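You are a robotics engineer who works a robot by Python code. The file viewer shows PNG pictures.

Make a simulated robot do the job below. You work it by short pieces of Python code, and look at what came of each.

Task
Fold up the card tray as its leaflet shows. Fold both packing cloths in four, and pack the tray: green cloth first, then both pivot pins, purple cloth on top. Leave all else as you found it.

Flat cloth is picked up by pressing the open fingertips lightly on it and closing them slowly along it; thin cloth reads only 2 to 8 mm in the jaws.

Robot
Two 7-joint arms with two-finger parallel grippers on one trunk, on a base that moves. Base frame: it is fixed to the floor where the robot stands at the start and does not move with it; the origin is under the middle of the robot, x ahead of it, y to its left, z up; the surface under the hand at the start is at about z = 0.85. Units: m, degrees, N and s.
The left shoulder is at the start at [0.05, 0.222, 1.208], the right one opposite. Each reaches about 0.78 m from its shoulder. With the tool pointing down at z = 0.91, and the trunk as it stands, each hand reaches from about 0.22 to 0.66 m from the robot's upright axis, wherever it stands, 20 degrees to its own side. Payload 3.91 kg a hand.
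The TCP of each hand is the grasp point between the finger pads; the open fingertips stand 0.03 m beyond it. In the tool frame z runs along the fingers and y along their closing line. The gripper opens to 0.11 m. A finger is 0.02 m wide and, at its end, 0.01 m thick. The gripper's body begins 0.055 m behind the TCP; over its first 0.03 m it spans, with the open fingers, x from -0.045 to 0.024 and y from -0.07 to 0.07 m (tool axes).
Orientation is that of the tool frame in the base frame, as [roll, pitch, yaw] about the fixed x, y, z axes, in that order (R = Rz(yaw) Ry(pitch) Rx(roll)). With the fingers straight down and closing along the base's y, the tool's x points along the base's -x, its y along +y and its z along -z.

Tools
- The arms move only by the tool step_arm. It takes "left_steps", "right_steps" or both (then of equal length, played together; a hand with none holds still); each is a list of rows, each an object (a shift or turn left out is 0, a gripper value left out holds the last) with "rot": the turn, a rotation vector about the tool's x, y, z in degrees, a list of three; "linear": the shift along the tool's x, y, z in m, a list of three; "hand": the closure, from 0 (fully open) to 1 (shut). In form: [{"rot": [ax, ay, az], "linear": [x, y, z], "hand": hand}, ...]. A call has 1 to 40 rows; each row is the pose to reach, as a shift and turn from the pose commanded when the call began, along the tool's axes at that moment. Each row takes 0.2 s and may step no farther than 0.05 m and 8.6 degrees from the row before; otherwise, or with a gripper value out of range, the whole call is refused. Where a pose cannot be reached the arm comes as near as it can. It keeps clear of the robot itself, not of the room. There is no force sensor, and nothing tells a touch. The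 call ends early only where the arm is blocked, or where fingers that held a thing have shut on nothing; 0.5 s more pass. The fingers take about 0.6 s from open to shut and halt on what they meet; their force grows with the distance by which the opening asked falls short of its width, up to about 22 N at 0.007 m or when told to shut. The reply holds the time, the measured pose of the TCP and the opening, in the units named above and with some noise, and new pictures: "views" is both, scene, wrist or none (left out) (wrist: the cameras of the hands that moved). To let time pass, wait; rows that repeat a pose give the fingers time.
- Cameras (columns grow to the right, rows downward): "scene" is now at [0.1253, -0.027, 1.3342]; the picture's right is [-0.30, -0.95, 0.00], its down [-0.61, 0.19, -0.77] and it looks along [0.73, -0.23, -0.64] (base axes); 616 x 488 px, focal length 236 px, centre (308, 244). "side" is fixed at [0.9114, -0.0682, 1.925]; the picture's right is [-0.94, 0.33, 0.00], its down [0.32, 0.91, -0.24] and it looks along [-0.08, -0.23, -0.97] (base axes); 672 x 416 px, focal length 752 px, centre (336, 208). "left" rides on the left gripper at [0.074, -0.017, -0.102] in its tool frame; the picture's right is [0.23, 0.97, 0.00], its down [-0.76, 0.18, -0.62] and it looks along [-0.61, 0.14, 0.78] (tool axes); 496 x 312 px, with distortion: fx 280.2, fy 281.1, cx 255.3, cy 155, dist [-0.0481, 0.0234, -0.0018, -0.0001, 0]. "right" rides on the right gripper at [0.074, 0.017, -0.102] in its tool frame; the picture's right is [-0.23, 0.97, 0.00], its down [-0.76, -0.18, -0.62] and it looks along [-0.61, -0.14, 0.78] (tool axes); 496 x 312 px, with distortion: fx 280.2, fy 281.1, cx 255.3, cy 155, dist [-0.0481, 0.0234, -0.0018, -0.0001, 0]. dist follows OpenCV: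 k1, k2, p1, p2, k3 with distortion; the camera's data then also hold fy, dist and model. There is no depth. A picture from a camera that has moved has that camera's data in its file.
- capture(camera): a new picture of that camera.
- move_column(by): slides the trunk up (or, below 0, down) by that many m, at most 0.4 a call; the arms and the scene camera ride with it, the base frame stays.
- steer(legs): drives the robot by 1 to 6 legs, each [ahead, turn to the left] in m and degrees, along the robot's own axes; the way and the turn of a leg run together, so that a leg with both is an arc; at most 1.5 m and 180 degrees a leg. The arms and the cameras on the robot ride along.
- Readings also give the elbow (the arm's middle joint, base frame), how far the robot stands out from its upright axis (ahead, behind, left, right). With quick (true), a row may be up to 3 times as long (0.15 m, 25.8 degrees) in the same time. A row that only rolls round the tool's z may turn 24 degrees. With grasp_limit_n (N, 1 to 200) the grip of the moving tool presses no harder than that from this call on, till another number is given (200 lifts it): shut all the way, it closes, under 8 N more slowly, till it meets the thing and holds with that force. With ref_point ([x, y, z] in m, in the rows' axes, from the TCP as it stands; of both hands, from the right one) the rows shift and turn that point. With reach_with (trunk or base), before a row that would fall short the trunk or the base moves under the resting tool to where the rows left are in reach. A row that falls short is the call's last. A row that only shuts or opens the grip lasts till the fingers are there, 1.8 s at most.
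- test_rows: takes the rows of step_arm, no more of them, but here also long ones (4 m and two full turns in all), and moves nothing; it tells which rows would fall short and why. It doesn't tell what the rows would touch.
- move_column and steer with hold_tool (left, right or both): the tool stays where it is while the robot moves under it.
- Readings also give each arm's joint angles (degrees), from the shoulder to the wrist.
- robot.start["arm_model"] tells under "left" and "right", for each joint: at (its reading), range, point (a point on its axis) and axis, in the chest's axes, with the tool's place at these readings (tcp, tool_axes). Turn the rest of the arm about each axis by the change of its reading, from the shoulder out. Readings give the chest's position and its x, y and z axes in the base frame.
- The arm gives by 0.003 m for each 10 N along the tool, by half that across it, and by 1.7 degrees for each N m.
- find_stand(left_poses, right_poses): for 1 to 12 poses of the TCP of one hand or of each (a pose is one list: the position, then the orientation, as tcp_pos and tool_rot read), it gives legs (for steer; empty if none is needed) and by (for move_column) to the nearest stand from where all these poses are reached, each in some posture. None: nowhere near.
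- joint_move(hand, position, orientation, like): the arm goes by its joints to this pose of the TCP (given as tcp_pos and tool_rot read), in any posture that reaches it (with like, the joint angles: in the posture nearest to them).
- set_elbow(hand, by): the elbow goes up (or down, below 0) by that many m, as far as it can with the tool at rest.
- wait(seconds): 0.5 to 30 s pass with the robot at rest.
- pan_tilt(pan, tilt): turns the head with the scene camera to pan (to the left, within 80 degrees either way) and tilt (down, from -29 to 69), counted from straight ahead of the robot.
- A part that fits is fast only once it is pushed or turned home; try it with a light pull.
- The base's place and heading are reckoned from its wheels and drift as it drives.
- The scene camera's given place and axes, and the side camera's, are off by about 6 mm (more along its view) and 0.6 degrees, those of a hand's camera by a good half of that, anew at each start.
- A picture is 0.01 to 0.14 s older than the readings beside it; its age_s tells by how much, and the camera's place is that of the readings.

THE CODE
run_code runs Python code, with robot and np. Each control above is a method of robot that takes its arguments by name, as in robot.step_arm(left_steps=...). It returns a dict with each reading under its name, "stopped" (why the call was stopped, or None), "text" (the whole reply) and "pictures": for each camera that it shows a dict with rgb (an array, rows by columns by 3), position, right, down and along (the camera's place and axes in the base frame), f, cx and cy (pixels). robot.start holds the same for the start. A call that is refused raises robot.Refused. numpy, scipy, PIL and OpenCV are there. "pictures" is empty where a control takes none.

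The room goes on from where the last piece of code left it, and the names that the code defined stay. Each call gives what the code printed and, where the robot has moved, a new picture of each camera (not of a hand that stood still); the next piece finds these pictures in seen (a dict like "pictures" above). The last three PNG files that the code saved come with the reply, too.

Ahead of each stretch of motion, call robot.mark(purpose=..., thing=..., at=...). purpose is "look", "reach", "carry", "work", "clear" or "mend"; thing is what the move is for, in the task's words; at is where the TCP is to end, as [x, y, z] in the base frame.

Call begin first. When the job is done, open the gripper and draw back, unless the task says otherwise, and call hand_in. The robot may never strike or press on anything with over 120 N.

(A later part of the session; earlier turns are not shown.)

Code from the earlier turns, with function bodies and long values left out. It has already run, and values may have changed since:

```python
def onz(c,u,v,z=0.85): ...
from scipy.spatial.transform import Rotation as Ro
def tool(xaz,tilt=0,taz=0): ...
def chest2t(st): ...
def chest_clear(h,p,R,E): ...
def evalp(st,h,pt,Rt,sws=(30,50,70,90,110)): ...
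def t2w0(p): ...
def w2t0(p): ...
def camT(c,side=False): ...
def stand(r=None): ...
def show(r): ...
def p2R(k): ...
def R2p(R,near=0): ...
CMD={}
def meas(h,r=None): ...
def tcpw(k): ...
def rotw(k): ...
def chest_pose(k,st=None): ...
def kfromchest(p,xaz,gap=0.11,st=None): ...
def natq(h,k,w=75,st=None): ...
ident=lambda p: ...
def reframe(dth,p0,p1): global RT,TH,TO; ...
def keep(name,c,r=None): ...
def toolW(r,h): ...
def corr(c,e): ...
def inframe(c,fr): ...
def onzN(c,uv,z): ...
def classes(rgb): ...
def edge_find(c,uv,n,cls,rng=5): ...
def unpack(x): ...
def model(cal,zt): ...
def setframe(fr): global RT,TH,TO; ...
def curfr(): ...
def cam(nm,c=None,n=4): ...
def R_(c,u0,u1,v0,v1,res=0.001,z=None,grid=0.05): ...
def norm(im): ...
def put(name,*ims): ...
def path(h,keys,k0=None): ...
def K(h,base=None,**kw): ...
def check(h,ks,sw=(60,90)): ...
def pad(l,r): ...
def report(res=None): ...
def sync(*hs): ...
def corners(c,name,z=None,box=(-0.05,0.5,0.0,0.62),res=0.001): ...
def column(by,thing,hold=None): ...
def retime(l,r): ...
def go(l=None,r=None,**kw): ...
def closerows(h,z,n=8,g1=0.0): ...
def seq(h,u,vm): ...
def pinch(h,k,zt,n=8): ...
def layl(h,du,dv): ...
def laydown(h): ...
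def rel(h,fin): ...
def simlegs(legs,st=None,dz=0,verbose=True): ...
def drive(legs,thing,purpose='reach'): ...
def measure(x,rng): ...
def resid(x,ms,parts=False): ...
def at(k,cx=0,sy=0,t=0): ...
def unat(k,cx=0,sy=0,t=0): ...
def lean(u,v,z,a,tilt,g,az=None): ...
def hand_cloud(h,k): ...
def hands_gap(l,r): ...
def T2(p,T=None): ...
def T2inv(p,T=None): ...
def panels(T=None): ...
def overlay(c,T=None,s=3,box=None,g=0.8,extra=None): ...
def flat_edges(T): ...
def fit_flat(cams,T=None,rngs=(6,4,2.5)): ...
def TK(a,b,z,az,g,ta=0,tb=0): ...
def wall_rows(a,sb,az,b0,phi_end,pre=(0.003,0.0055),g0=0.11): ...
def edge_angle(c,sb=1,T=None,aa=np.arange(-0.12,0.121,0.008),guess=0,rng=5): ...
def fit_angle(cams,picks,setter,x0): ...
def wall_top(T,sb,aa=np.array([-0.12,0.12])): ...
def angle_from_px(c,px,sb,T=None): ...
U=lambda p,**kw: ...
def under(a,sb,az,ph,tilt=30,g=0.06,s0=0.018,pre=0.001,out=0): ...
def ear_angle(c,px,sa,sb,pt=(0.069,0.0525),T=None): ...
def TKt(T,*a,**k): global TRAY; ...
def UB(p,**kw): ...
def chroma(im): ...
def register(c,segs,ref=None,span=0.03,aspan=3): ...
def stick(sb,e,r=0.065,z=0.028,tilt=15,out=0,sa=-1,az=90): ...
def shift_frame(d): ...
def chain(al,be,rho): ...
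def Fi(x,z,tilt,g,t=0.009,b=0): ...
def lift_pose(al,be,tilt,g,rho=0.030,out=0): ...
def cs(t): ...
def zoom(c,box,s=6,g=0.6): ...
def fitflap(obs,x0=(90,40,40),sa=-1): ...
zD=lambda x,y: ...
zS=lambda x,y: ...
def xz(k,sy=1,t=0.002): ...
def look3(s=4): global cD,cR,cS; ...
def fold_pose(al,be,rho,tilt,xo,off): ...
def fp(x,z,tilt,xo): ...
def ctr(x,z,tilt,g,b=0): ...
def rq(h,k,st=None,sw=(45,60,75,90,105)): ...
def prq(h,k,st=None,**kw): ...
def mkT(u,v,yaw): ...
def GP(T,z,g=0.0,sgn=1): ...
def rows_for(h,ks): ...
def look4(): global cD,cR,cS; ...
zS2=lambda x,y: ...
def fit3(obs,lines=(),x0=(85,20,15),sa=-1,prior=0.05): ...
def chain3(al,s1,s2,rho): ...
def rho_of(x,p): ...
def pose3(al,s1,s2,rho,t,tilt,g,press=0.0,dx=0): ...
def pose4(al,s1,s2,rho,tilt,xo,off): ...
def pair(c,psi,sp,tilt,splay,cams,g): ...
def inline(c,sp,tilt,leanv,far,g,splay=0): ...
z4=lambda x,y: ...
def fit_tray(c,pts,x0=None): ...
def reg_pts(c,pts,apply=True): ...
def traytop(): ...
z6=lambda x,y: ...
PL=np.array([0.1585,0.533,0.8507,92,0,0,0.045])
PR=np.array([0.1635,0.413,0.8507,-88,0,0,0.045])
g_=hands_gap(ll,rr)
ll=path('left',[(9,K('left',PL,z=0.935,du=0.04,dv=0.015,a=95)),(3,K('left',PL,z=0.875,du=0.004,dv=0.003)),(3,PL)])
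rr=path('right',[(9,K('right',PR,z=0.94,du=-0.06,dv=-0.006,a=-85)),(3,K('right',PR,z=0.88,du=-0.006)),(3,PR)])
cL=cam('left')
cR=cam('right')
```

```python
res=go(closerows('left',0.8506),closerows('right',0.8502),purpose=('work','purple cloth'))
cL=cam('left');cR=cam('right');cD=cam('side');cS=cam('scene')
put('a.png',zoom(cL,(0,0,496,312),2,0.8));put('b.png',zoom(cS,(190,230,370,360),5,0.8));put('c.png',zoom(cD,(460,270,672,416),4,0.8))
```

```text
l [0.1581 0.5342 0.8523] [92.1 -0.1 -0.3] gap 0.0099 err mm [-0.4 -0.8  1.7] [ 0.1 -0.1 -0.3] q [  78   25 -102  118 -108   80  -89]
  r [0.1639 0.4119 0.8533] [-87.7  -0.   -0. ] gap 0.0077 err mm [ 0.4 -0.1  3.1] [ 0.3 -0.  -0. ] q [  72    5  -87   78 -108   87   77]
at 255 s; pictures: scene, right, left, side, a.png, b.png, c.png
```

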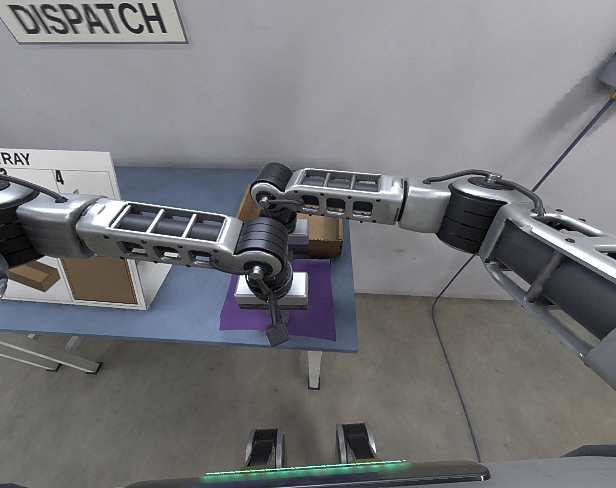

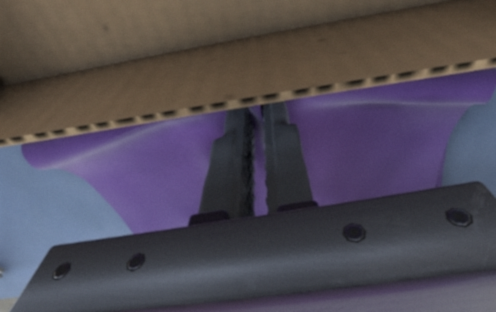

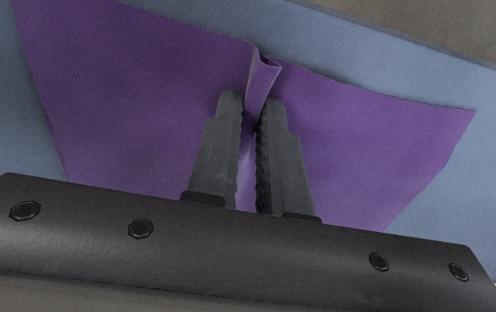

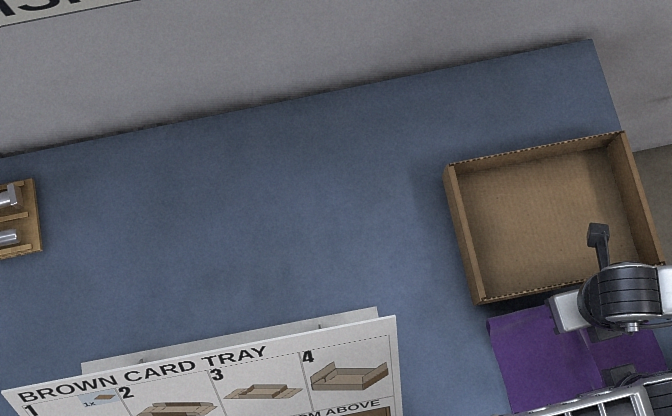

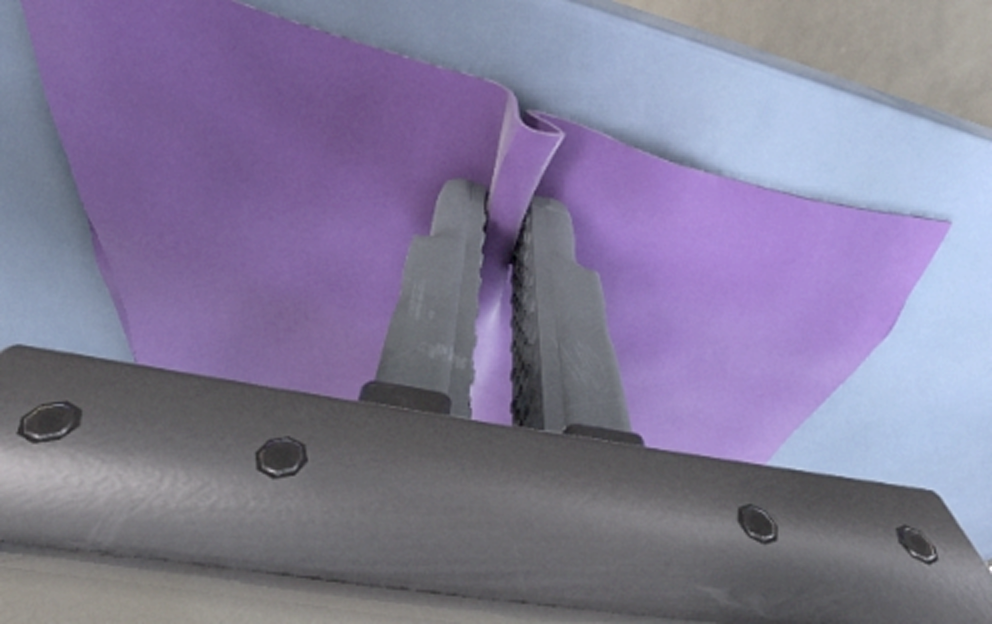

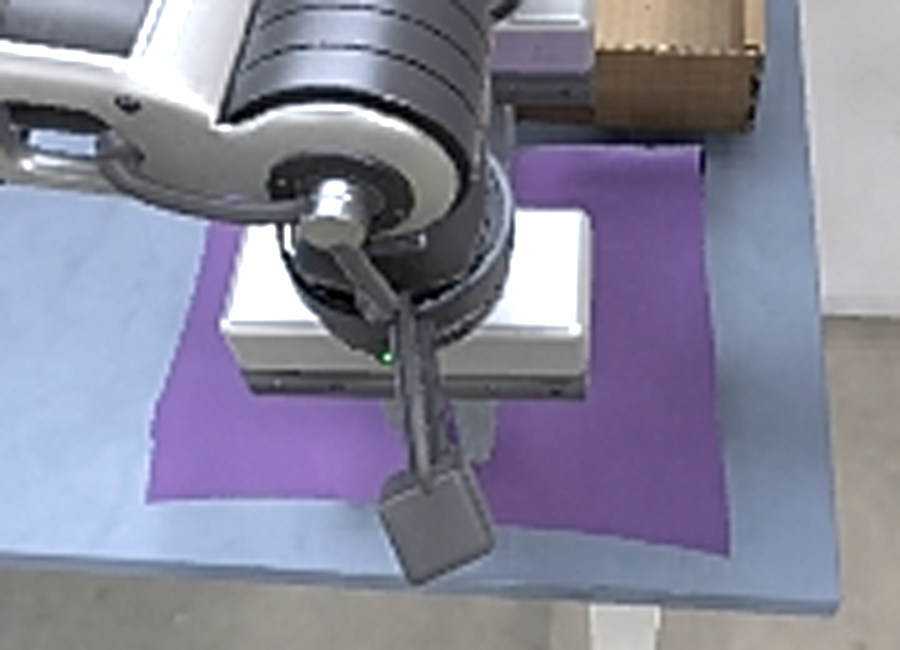

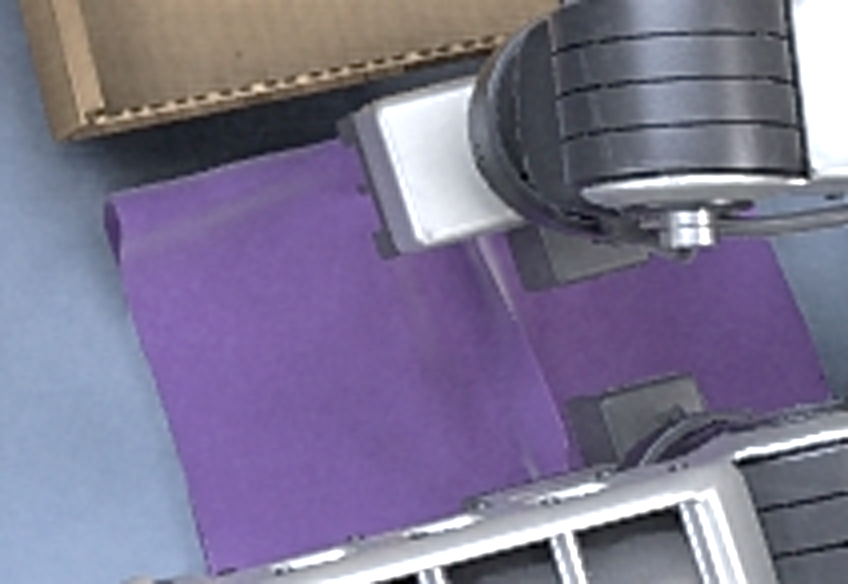

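```python
KL0,KR0=CMD['left'].copy(),CMD['right'].copy()
def both(du,z,tilt=0,g=0,dv=0,lv=0,base=None):
    o=[]
    for k0 in base or (KL0,KR0):
        R=Ro.from_rotvec([0,-np.radians(tilt),0]).as_matrix()@Ro.from_rotvec([-np.radians(lv),0,0]).as_matrix()@tool(k0[3])
        o.append(np.r_[k0[0]+du,k0[1]+dv,z,R2p(R,k0[3]),g])
    return o
def path2(keys):
    return path('left',[(n,k[0]) for n,k in keys]),path('right',[(n,k[1]) for n,k in keys])
ll,rr=path2([(4,both(0.004,0.90,dv=0.001)),(4,both(0.03,0.965,dv=0.003)),(3,both(0.06,0.988,dv=0.004))])
go(ll,rr,test=True)
res=go(ll,rr,purpose=('work','purple cloth'))
cL=cam('left');cR=cam('right');cD=cam('side');cS=cam('scene')
put('a.png',zoom(cL,(0,0,496,312),2,0.8));put('b.png',zoom(cR,(0,0,496,312),2,0.8));put('c.png',zoom(cS,(150,200,370,360),5,0.8))
```

```text
left: stand 0.100 wall 0.510 chest 0.090 jointmargin 16 step 0.019/0.0 n=11
right: stand 0.130 wall 0.329 chest 0.154 jointmargin 17 step 0.019/0.0 n=11
every row is in reach
  l [0.2188 0.5393 0.9879] [92.1 -0.1 -0.1] gap 0.0093 err mm [ 0.3  0.3 -0.1] [ 0.1 -0.1 -0.1] q [ 93  40 -88 129 -86  91 -95]
  r [0.2238 0.4165 0.9879] [-87.8  -0.2   0.2] gap 0.0038 err mm [ 0.3  0.5 -0.1] [ 0.2 -0.2  0.2] q [ 85  -7 -79  68 -98  99  78]
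at 258 s; pictures: scene, right, left, side, a.png, b.png, c.png
```

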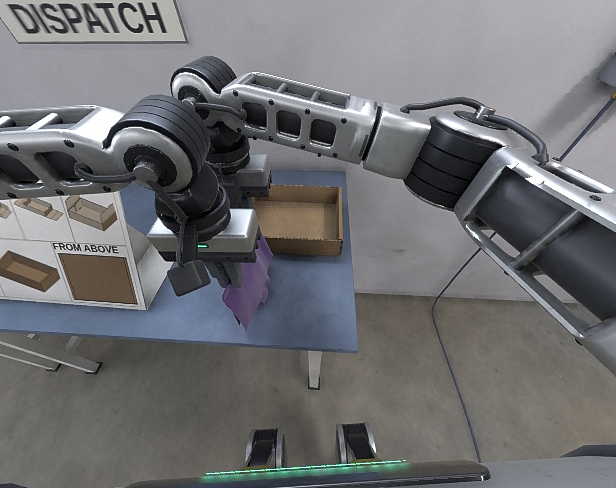

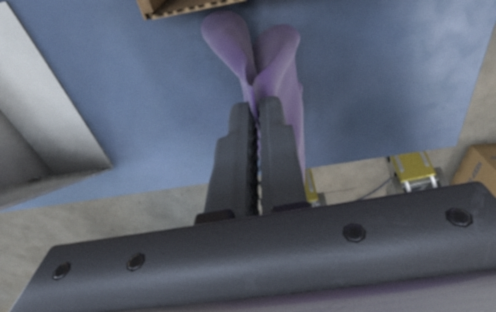

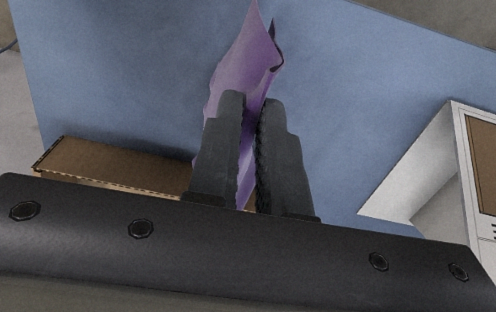

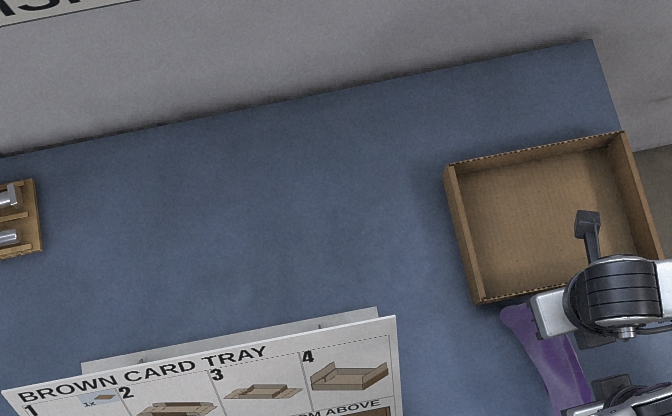

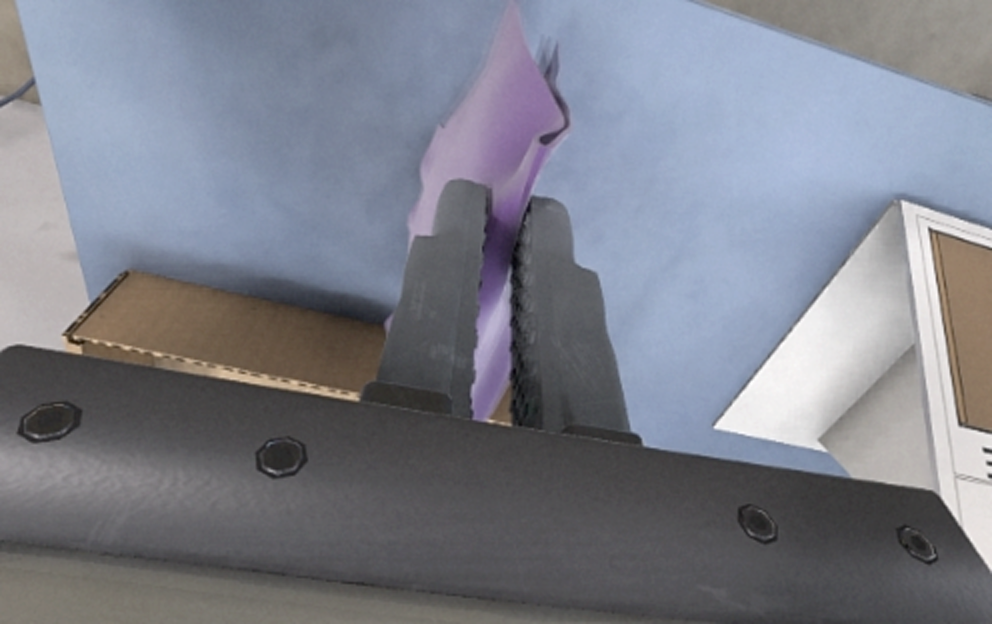

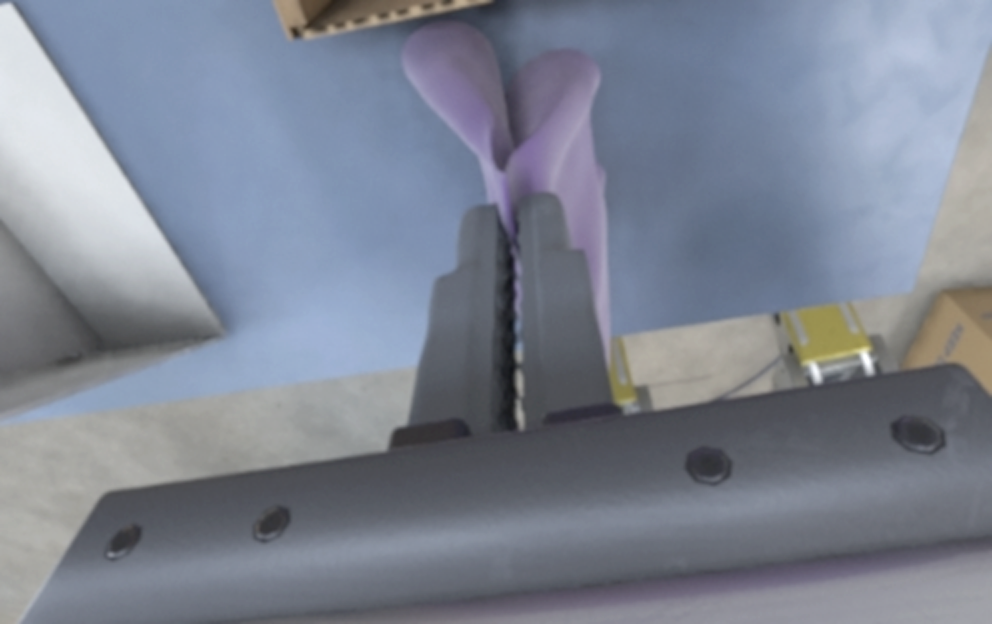

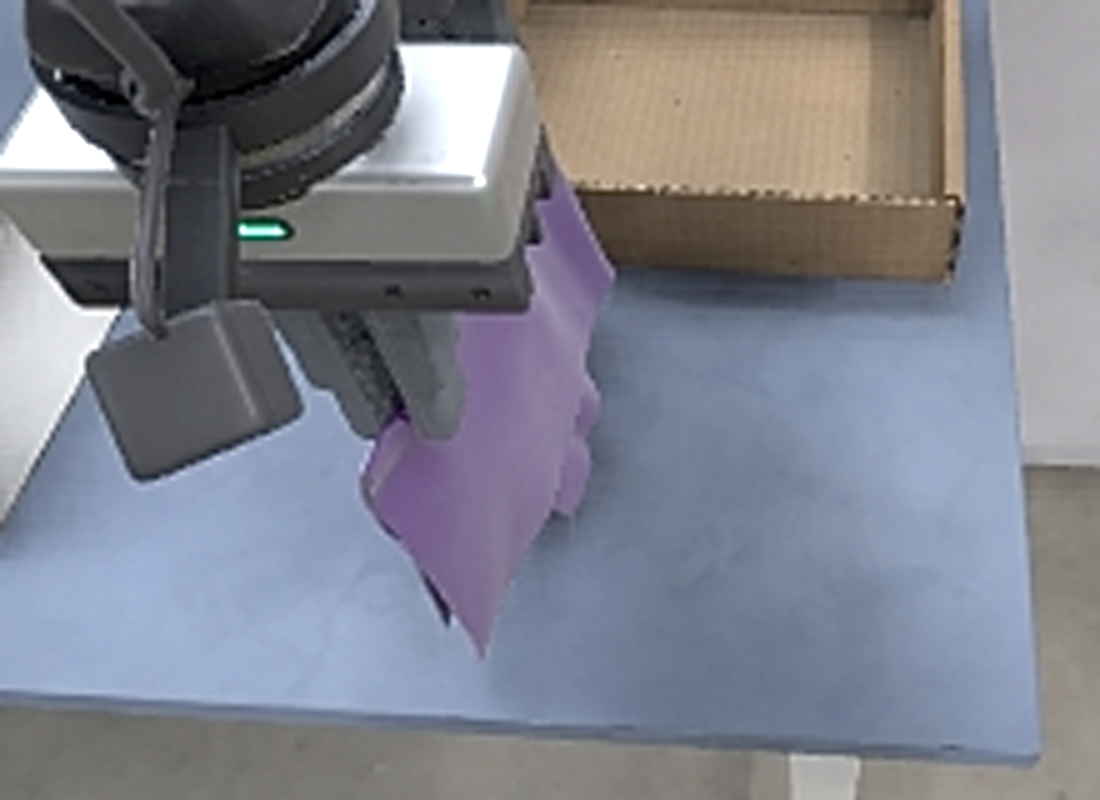

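```python
def laykeys(d0,zs,dv,lv=0,base=None,tilt=25,L=1.0,drag=0.025):
    return [(2,both(d0-0.015*L,zs+0.114*L,4,dv=dv,lv=lv,base=base)),(3,both(d0-0.05*L,zs+0.09*L,11,dv=dv,lv=lv,base=base)),(3,both(d0-0.085*L,zs+0.058*L,18,dv=dv,lv=lv,base=base)),(3,both(d0-0.115*L,zs+0.029,tilt-1,dv=dv,lv=lv,base=base)),(3,both(d0-0.115*L-drag,zs+0.017,tilt,dv=dv,lv=lv,base=base))]
ll,rr=path2(laykeys(0.06,0.85,0.005))
go(ll,rr,test=True)
res=go(ll,rr,purpose=('work','purple cloth'))
cL=cam('left');cR=cam('right');cD=cam('side');cS=cam('scene')
put('a.png',zoom(cL,(0,0,496,312),2,0.8));put('b.png',zoom(cR,(0,0,496,312),2,0.8));put('c.png',zoom(cS,(190,230,370,360),5,0.8))
```

```text
left: stand 0.088 wall 0.491 chest 0.070 jointmargin 11 step 0.018/2.5 n=14
right: stand 0.137 wall 0.333 chest 0.163 jointmargin 20 step 0.018/2.5 n=14
every row is in reach
  l [0.0779 0.54   0.8669] [92.1 24.9 -0. ] gap 0.0096 err mm [-0.6 -0.  -0.1] [ 0.1 -0.1 -0. ] q [  82  -10 -106   92  -95  100  -81]
  r [0.0834 0.4174 0.8673] [-87.8  24.9   0. ] gap 0.0038 err mm [-0.1  0.4  0.3] [ 0.2 -0.1  0. ] q [  61   36  -76  104 -105   68   67]
at 261 s; pictures: scene, right, left, side, a.png, b.png, c.png
```

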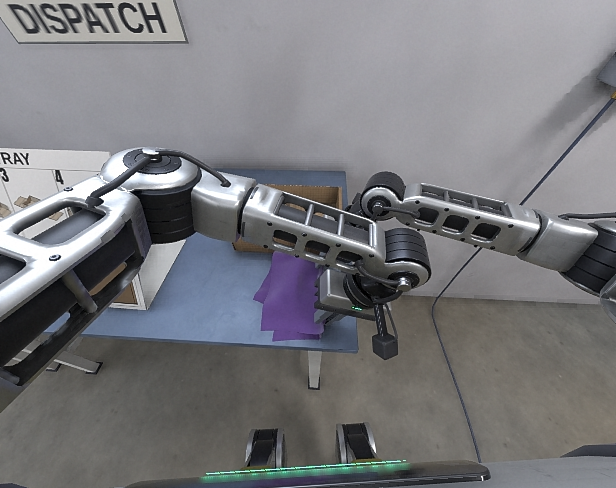

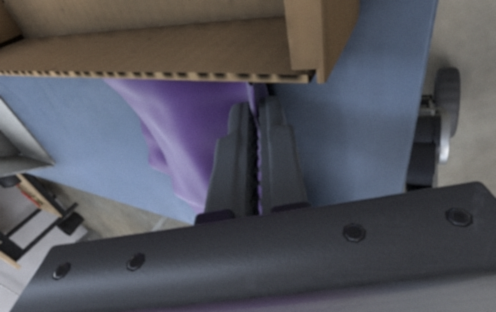

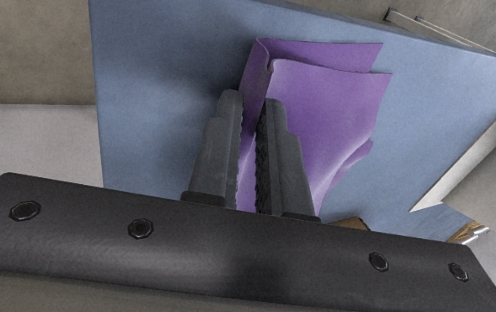

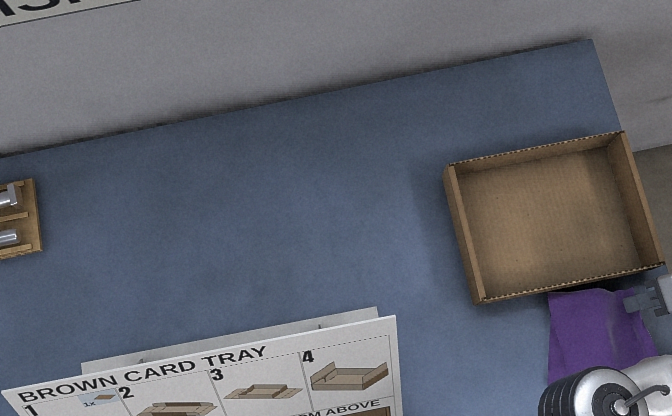

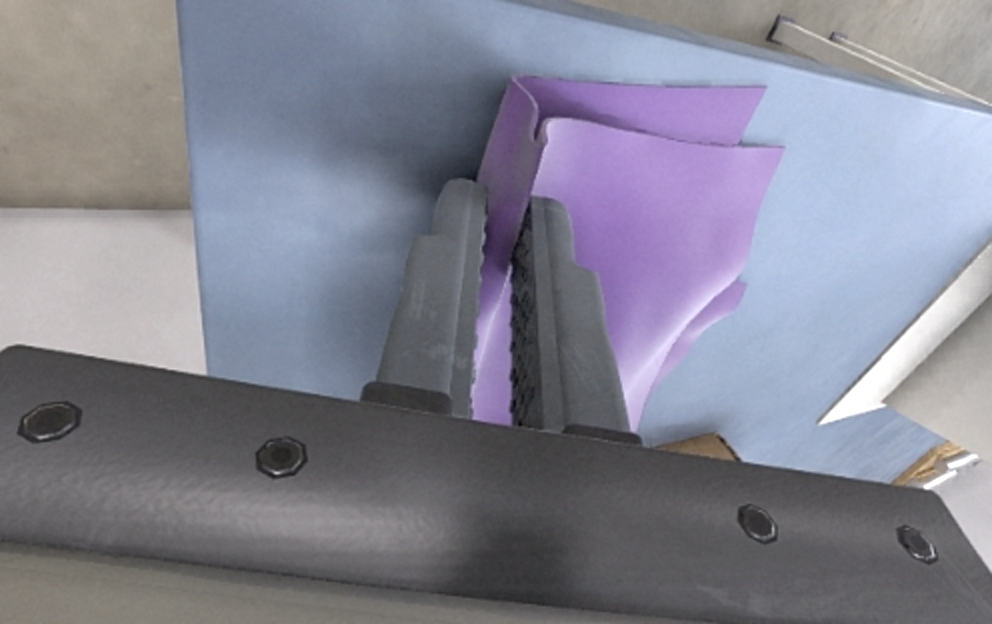

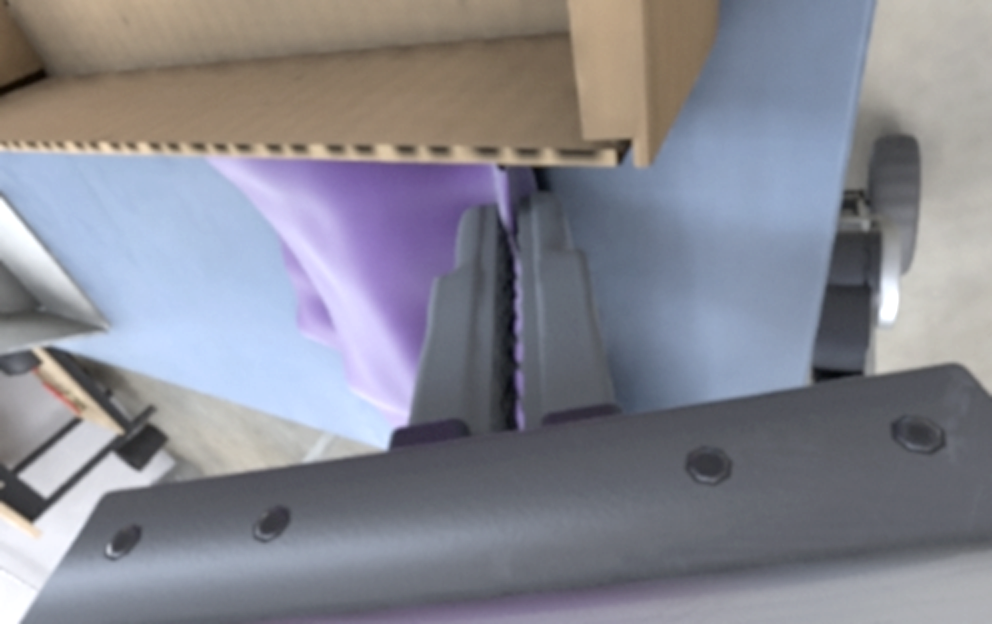

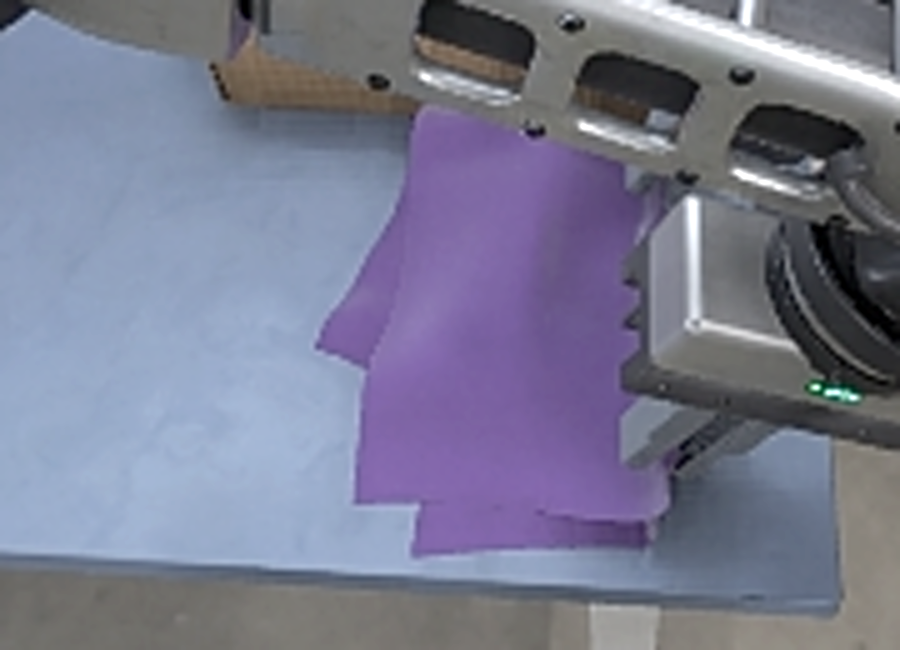

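```python
cS=cam('scene',n=8);cL=cam('left',n=8);cD=cam('side',n=8)
put('a.png',R_(cS,0.0,0.3,0.35,0.62,0.0005,0.853,0.05),R_(cL,0.0,0.3,0.35,0.62,0.0005,0.853,0.05))
put('b.png',zoom(cL,(220,20,420,230),5,0.7));put('c.png',zoom(cD,(520,270,672,416),6,0.7))
# where the lower layer's corners were at the pinch (camera pose shifted back to that moment)
def campose(h,k):
    R=p2R(k);p=np.array(k[:3])-0.03*R[:,2];R1=p2R(meas(h));p1=meas(h)[:3]-0.03*R1[:,2];c=dict(cL if h=='left' else cR)
    c['position']=p+R@R1.T@(c['position']-p1)
    for a in('right','down','along'): c[a]=R@R1.T@c[a]
    return c
cp=campose('left',np.array([0.1581,0.5342,0.8523,92.1,-0.1,-0.3,0.01]))
for px in[(92,222),(890,335),(950,222),(500,85)]: print(px,np.round(onz(cp,px[0]/2,px[1]/2,0.852),4))
```

```text
(92, 222) [0.0559 0.5071 0.852 ]
(890, 335) [0.2813 0.5308 0.852 ]
(950, 222) [0.2698 0.5679 0.852 ]
(500, 85) [0.1493 0.5687 0.852 ]
at 261 s; pictures: a.png, b.png, c.png
```

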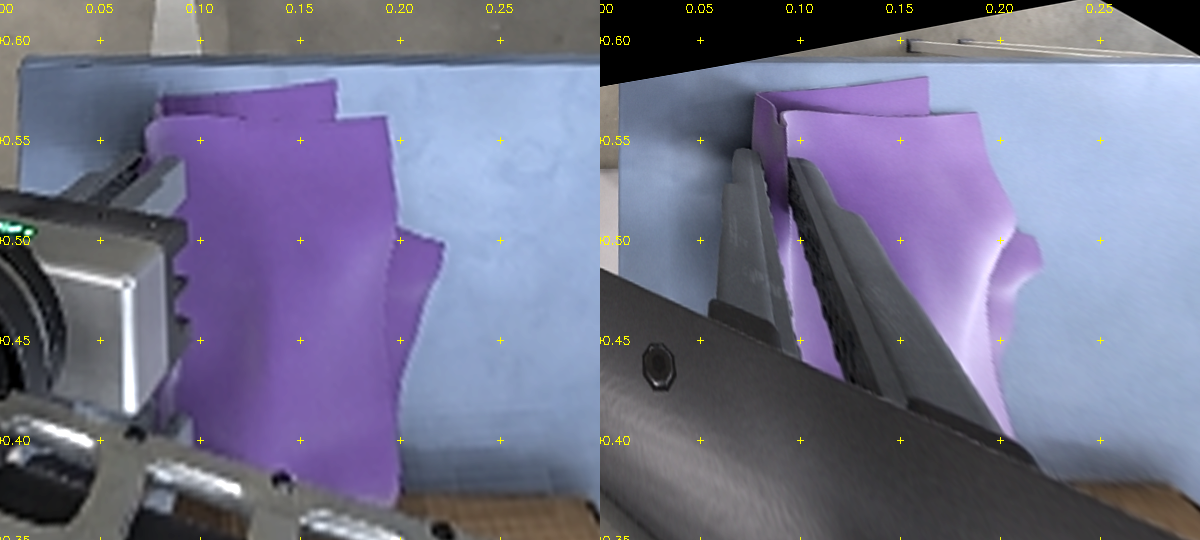

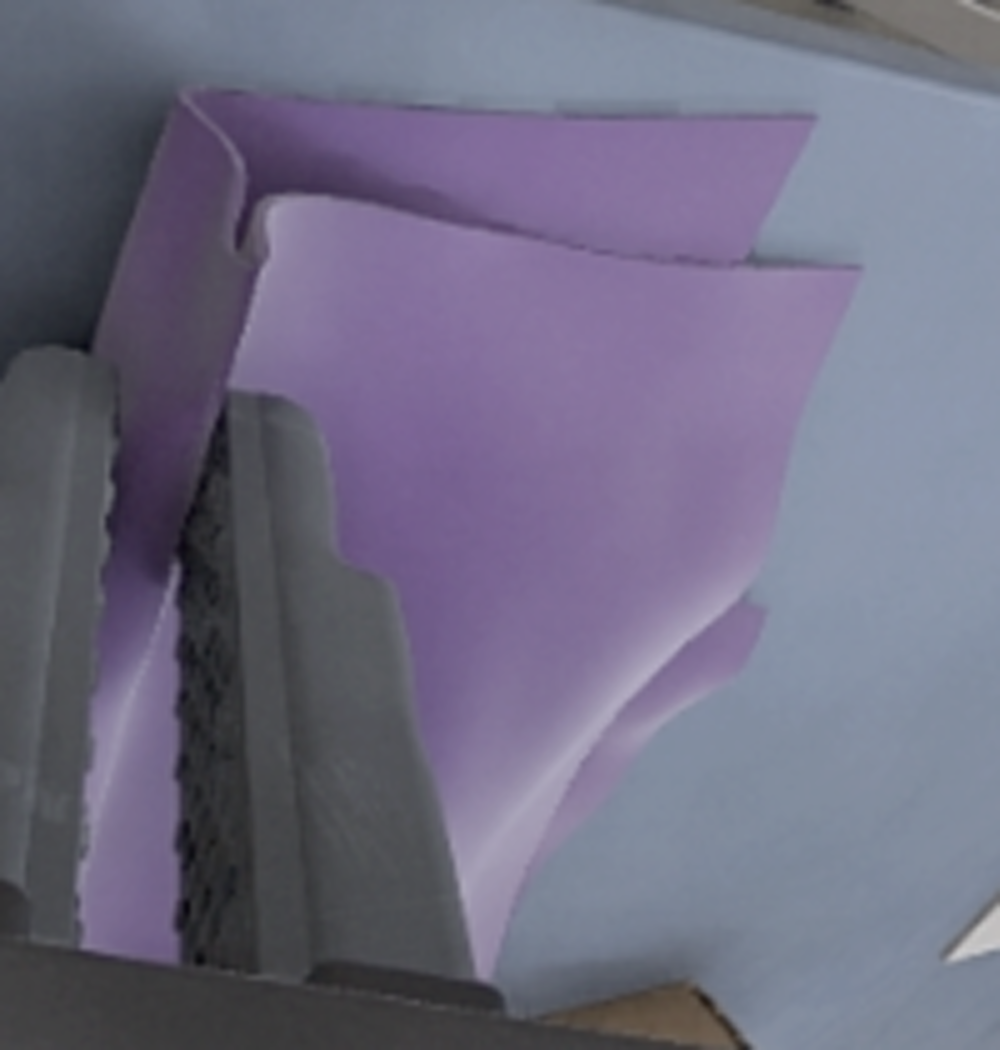

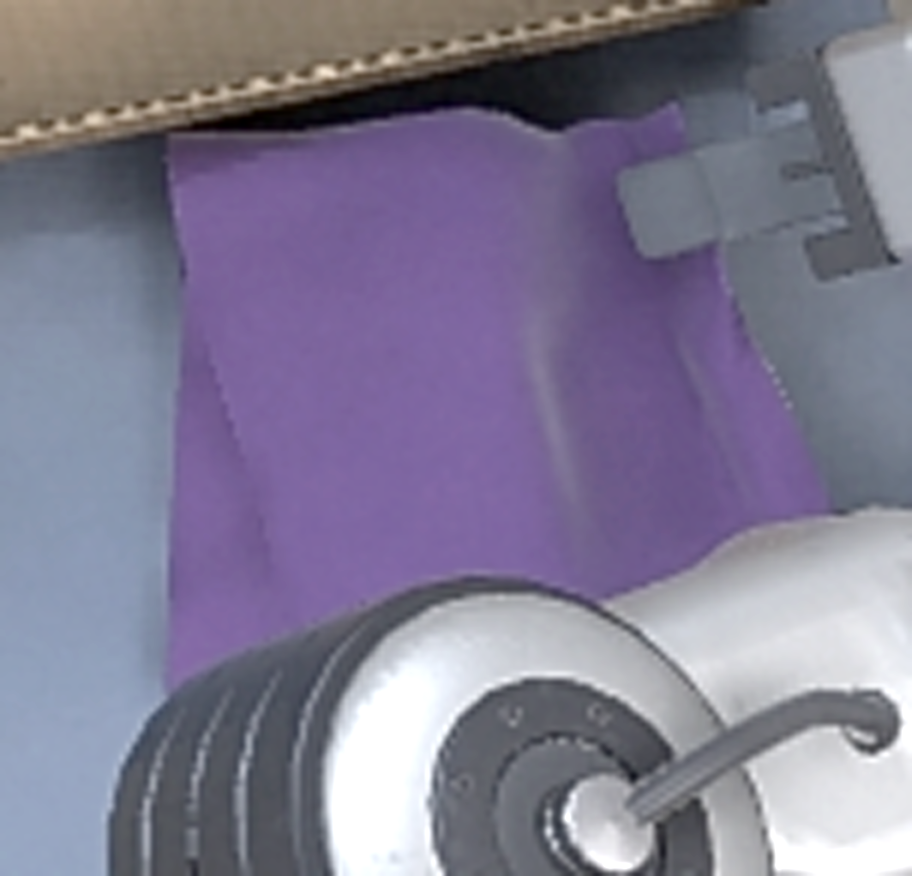

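```python
def sbs(uc,v,z,tv=0,g=0,sp=0.238): return np.array([uc+sp/2,v,z,180,0,tv,g]),np.array([uc-sp/2,v,z,0,0,tv,g])
st=stand();print(st)
for s in[st,(st[0],st[1],st[2],1.238),(st[0]-0.005,st[1]+0.05,st[2],1.238)]:
    print(np.round(s,3))
    for nm,(l_,r_) in[('corners',(np.array([0.157,0.57,0.85,180,0,0,0.035]),np.array([0.182,0.552,0.85,0,0,0,0.035]))),('hang0',sbs(0.16,0.5,1.19)),('hang-30',sbs(0.16,0.5,1.19,-30)),('hang-45',sbs(0.16,0.47,1.19,-45)),('touch',sbs(0.16,0.56,1.16,-20)),('touch0',sbs(0.16,0.56,1.16,0)),('turn',sbs(0.16,0.38,1.02)),('end',sbs(0.16,0.555,0.862,-20)),('end0',sbs(0.16,0.555,0.862,0))]:
        o=[]
        for h,k in(('left',l_),('right',r_)):
            b=rq(h,k,s,sw=(30,45,60,75,90,105,120,135));o.append('none' if b is None else 'm%3d sw%3d %s s%.2f c%.2f'%(b[0],b[1],np.round(b[2]).astype(int),b[3][0],b[4]))
        print('  %-8s'%nm,' | '.join(o))
```

```text
(np.float64(0.07595553023540343), np.float64(0.8418086473805448), np.float64(-83.52658780672478), np.float64(1.186))
[  0.076   0.842 -83.527   1.186]
  corners  m 19 sw 75 [  64   27  -91  124 -116   93    1] s0.11 c0.08 | m 24 sw 75 [  68    2  -93  101 -112   91   15] s0.16 c0.10
  hang0    m 20 sw120 [ 149   38 -120  105  -45   91  -42] s0.22 c0.18 | m 24 sw120 [ 140   27 -104  104  -45   91  -12] s0.37 c0.15
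  hang-30  m 14 sw 90 [121  53 -75 130 -79  98 -17] s0.25 c0.12 | m 19 sw120 [138  29 -90 124 -72  92  11] s0.39 c0.09
  hang-45  m  6 sw 75 [  96   49  -53  137 -102  107  -17] s0.23 c0.12 | m 12 sw120 [135  28 -90 131 -89  95  18] s0.38 c0.09
  touch    m  8 sw 90 [120  55 -73 136 -67 101 -12] s0.25 c0.07 | m 14 sw120 [136  28 -86 129 -62  90  18] s0.40 c0.04
  touch0   m 19 sw105 [ 138   49 -102  121  -51   96  -26] s0.22 c0.11 | m 26 sw120 [139  29 -98 118 -45  86   0] s0.38 c0.08
  turn     m 30 sw105 [ 109   33 -106   90  -74   84  -43] s0.11 c0.23 | m 31 sw105 [ 108   26 -103   94  -75   84  -19] s0.29 c0.22
  end      m  0 sw 30 [  -1   29  -27  143 -163  109  -54] s0.13 c0.06 | m  7 sw 75 [  64   25  -99  136 -139  103   26] s0.31 c0.04
  end0     m 13 sw 75 [  53   51  -73  130 -116   94  -22] s0.12 c0.11 | m 16 sw 75 [  64   30  -88  127 -115   94   12] s0.30 c0.08
[  0.076   0.842 -83.527   1.238]
  corners  m 25 sw 75 [  59   27  -96  119 -123   87   -2] s0.13 c0.08 | m 25 sw 75 [  64    2  -97   96 -117   85   13] s0.16 c0.10
  hang0    m 24 sw120 [ 145   39 -123  112  -50   84  -39] s0.22 c0.17 | m 31 sw120 [ 136   28 -107  111  -50   84   -9] s0.37 c0.14
  hang-30  m  7 sw 90 [113  55 -77 137 -87  95 -14] s0.25 c0.11 | m 12 sw105 [119  28 -81 131 -84 100  20] s0.39 c0.08
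  hang-45  m  0 sw 75 [  86   51  -55  144 -111  104  -15] s0.24 c0.09 | m  7 sw105 [ 115   26  -83  137 -102  106   23] s0.38 c0.06
  touch    m  1 sw 75 [ 91  51 -53 143 -80 111  -6] s0.25 c0.07 | m  8 sw105 [117  25 -79 136 -74  97  28] s0.40 c0.04
  touch0   m 16 sw105 [ 132   51 -105  128  -58   90  -23] s0.22 c0.11 | m 19 sw105 [120  30 -87 124 -59  90  11] s0.38 c0.08
  turn     m 35 sw105 [ 103   34 -108   91  -79   79  -41] s0.11 c0.24 | m 35 sw105 [ 102   26 -106   94  -80   79  -18] s0.29 c0.22
  end      m  7 sw 75 [  38   56  -80  137 -153   82  -15] s0.13 c0.07 | m 13 sw 75 [  60   26 -105  130 -147   96   25] s0.31 c0.04
  end0     m 18 sw 75 [  46   50  -76  125 -124   89  -25] s0.12 c0.11 | m 22 sw 75 [  59   30  -93  122 -123   89    9] s0.30 c0.08
[  0.071   0.892 -83.527   1.238]
  corners  m 34 sw 90 [  73   24 -105  110 -113   75   -6] s0.17 c0.13 | m 24 sw 75 [  64    2  -94   87 -116   84    4] s0.16 c0.15
  hang0    m 24 sw120 [ 139   35 -122  100  -52   85  -44] s0.22 c0.22 | m 30 sw120 [ 133   25 -110  100  -52   85  -17] s0.37 c0.19
  hang-30  m 16 sw 90 [112  53 -82 128 -92  91 -21] s0.25 c0.16 | m 20 sw120 [ 134   28 -102  124  -82   82    9] s0.39 c0.13
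  hang-45  m  9 sw 75 [  86   50  -59  134 -116   98  -22] s0.24 c0.13 | m 14 sw105 [ 116   28  -89  129 -107   99   15] s0.38 c0.11
  touch    m 10 sw 90 [111  55 -81 134 -82  95 -17] s0.25 c0.12 | m 15 sw105 [118  28 -85 129 -79  94  17] s0.40 c0.09
  touch0   m 24 sw105 [ 128   47 -106  117  -61   90  -30] s0.22 c0.16 | m 28 sw120 [ 133   28 -107  115  -53   80   -5] s0.38 c0.13
  turn     m 34 sw105 [ 100   27 -107   76  -78   81  -50] s0.11 c0.22 | m 34 sw105 [ 100   21 -105   80  -78   80  -27] s0.29 c0.21
  end      m 15 sw 75 [  41   53  -76  128 -147   80  -22] s0.13 c0.12 | m 20 sw 90 [  73   25 -112  123 -139   84   25] s0.31 c0.09
  end0     m 29 sw 90 [  69   47  -96  115 -113   77  -25] s0.12 c0.16 | m 31 sw 90 [  74   28 -104  113 -112   77    6] s0.30 c0.13
at 261 s; pictures: none, as the robot has not moved
```

```python
a1=both(-0.086,0.868,25,0.03,dv=0.005);a2=both(-0.108,0.93,18,0.034,dv=0.005)
LWt=np.array([0.37,0.575,0.975,172,0,0,0.035])
ll=path('left',[(2,a1[0]),(3,a2[0]),(11,LWt)])
rr=path('right',[(2,a1[1]),(3,a2[1]),(3,K('right',a2[1],du=0.01,z=0.945,tu=10)),(8,np.array([0.13,0.51,0.93,-25,0,0,0.035])),(4,np.array([0.178,0.55,0.89,0,0,0,0.035]))])
l2,r2=retime(ll,rr);g_=[round(hands_gap(a,b),3) for a,b in zip(l2,r2)];print(min(g_),g_)
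go(ll,rr,test=True)
```

```text
0.005 [np.float64(0.033), np.float64(0.033), np.float64(0.033), np.float64(0.033), np.float64(0.033), np.float64(0.032), np.float64(0.028), np.float64(0.023), np.float64(0.016), np.float64(0.005), np.float64(0.022), np.float64(0.039), np.float64(0.067), np.float64(0.067), np.float64(0.073), np.float64(0.069), np.float64(0.076), np.float64(0.083), np.float64(0.062), np.float64(0.041), np.float64(0.042), np.float64(0.035)]
left: stand 0.089 wall 0.487 chest 0.068 jointmargin 6 step 0.033/8.2 n=22
right: stand 0.174 wall 0.334 chest 0.103 jointmargin 25 step 0.029/8.2 n=22
every row is in reach
at 261 s; pictures: scene, side
```

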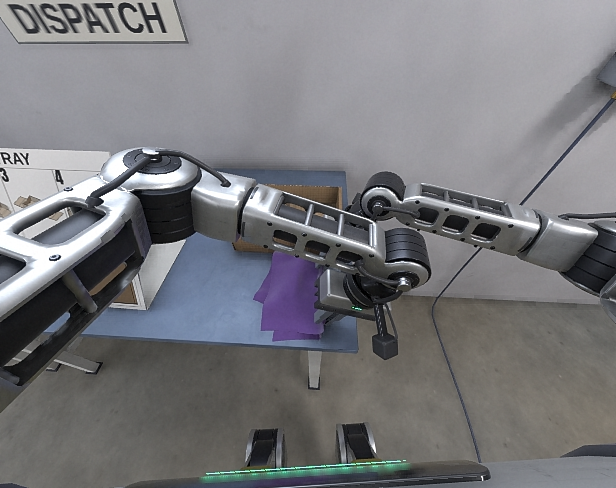

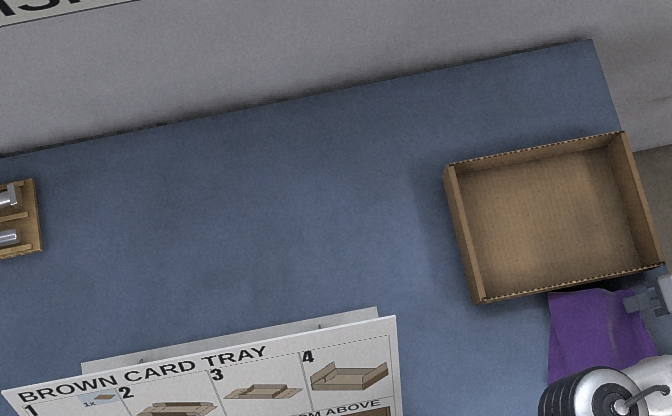

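```python
LWt=np.array([0.375,0.56,0.97,165,0,0,0.035])
ll=path('left',[(2,a1[0]),(3,a2[0]),(4,np.array([0.17,0.552,0.955,96,8,0,0.035])),(9,LWt)])
rr=path('right',[(2,a1[1]),(3,a2[1]),(4,K('right',a2[1],du=0.0,z=0.945,tu=10)),(8,np.array([0.12,0.50,0.93,-25,0,0,0.035])),(4,np.array([0.176,0.55,0.89,0,0,0,0.035]))])
l2,r2=retime(ll,rr);g_=[round(hands_gap(a,b),3) for a,b in zip(l2,r2)];print(min(g_),check('left',l2))
if min(g_)>0.02:
    res=go(ll,rr,purpose=('mend','purple cloth','r'))
    cS=cam('scene',n=6);cR=cam('right',n=6);cD=cam('side',n=6)
    put('a.png',R_(cS,0.0,0.3,0.35,0.62,0.0005,0.853,0.05),R_(cR,0.0,0.3,0.35,0.62,0.0005,0.853,0.05))
    put('b.png',zoom(cR,(0,0,496,312),2,0.7))
```

```text
0.032 left: stand 0.088 wall 0.488 chest 0.068 jointmargin 9 step 0.038/8.0 n=23
  l [0.3746 0.5601 0.9701] [165.    0.    0.1] gap 0.0346 err mm [-0.4  0.1  0.1] [-0.   0.   0.1] q [ 94  74 -94 134 -89  90 -52]
  r [0.1754 0.5498 0.8898] [-0.  -0.  -0.1] gap 0.0349 err mm [-0.6 -0.2 -0.2] [-0.  -0.  -0.1] q [  76    3  -92  104 -105   91   18]
at 266 s; pictures: scene, right, left, side, a.png, b.png
```

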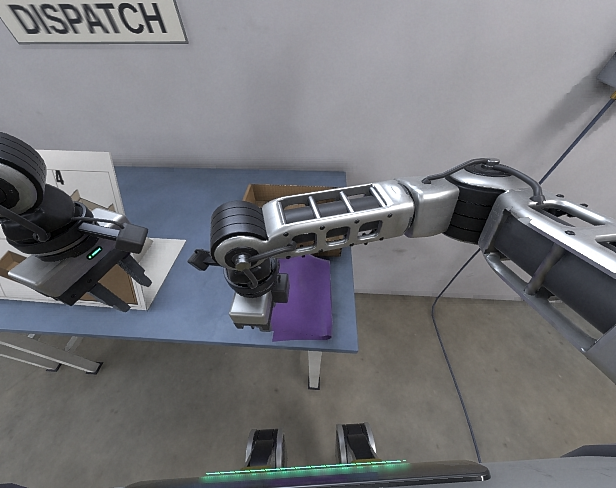

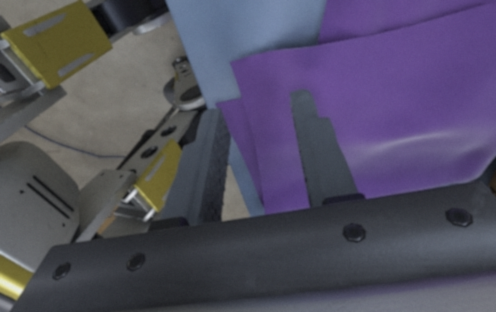

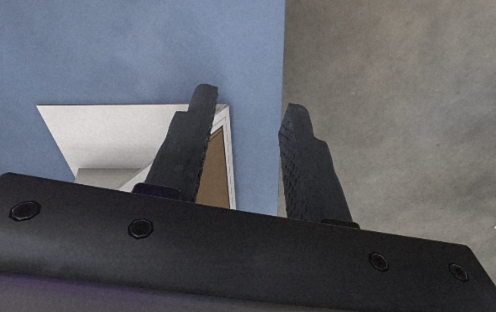

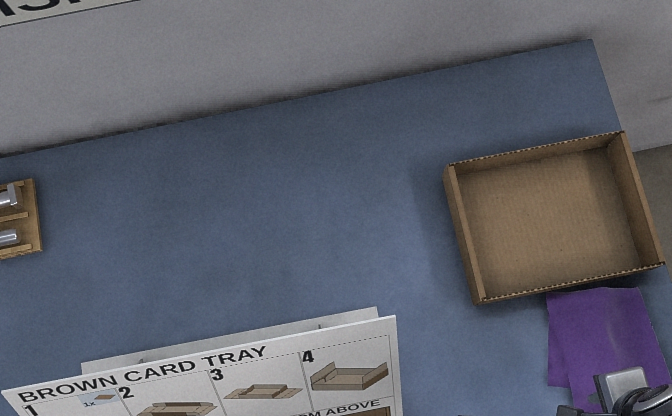

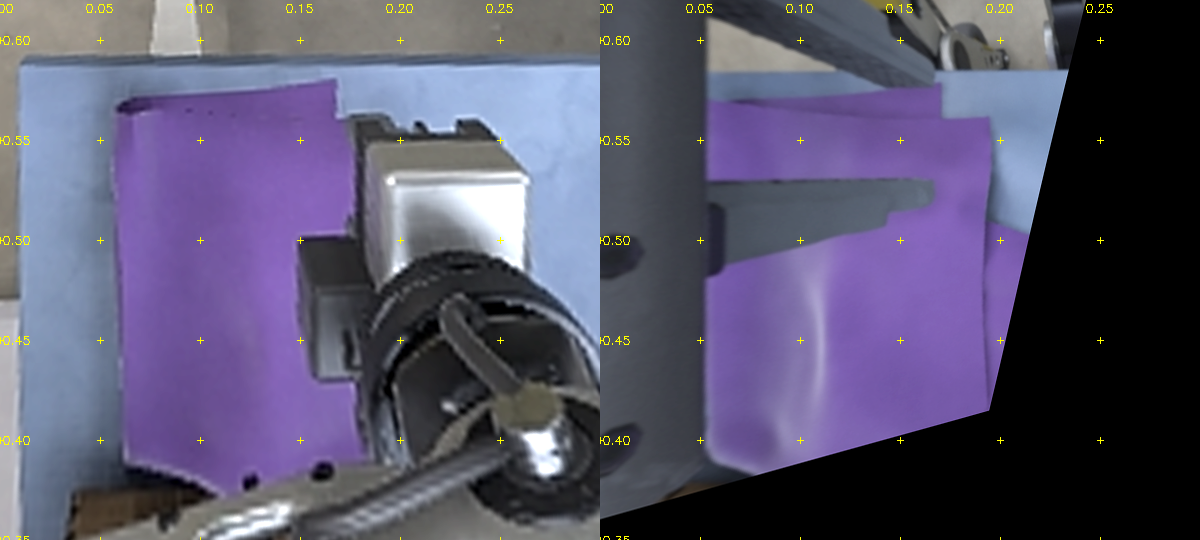

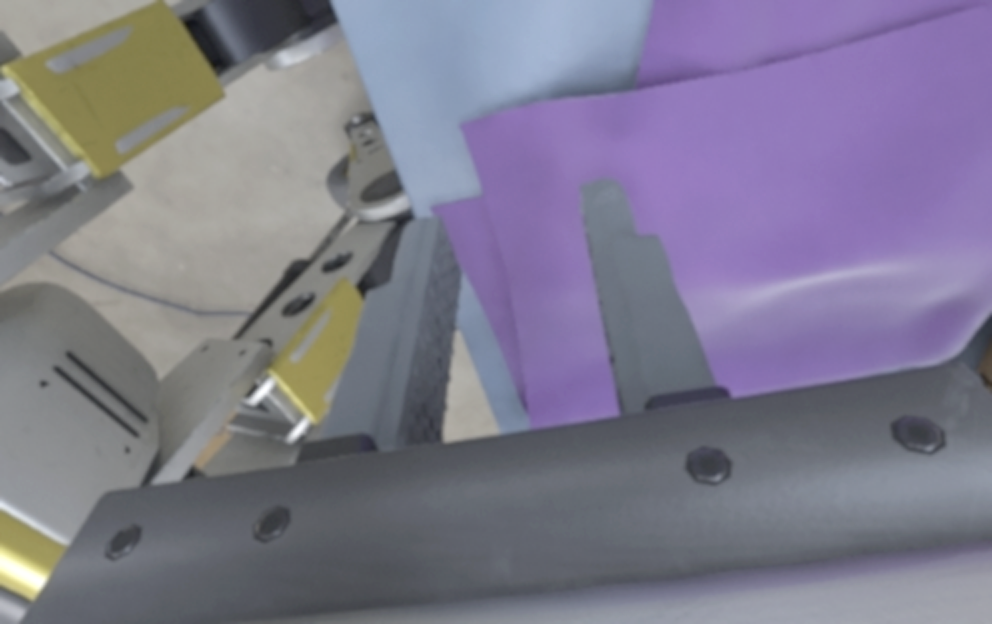

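```python
k=np.array([0.187,0.5495,0.849,0,0,-1.7,0.035])
a=path('right',[(2,K('right',k,z=0.862)),(2,k)])
rr=np.vstack([a,[K('right',k,g=0.035*(1-i/7),tv=-1.7) for i in range(1,8)]])
res=go(None,rr,purpose=('mend','purple cloth'))
cR=cam('right',n=4);put('b.png',zoom(cR,(120,0,400,220),4,0.7))
```

```text
l [0.3747 0.5602 0.9701] [165.    0.    0.1] gap 0.0346 err mm [-0.3  0.2  0.1] [-0.   0.   0.1] q [ 94  74 -94 134 -89  90 -52]
  r [0.1871 0.5495 0.8512] [ 0.1  0.3 -2. ] gap 0.0026 err mm [ 0.1 -0.   2.2] [ 0.1  0.3 -0.3] q [  72    1  -97  101 -111   87   18]
at 270 s; pictures: scene, right, side, b.png
```

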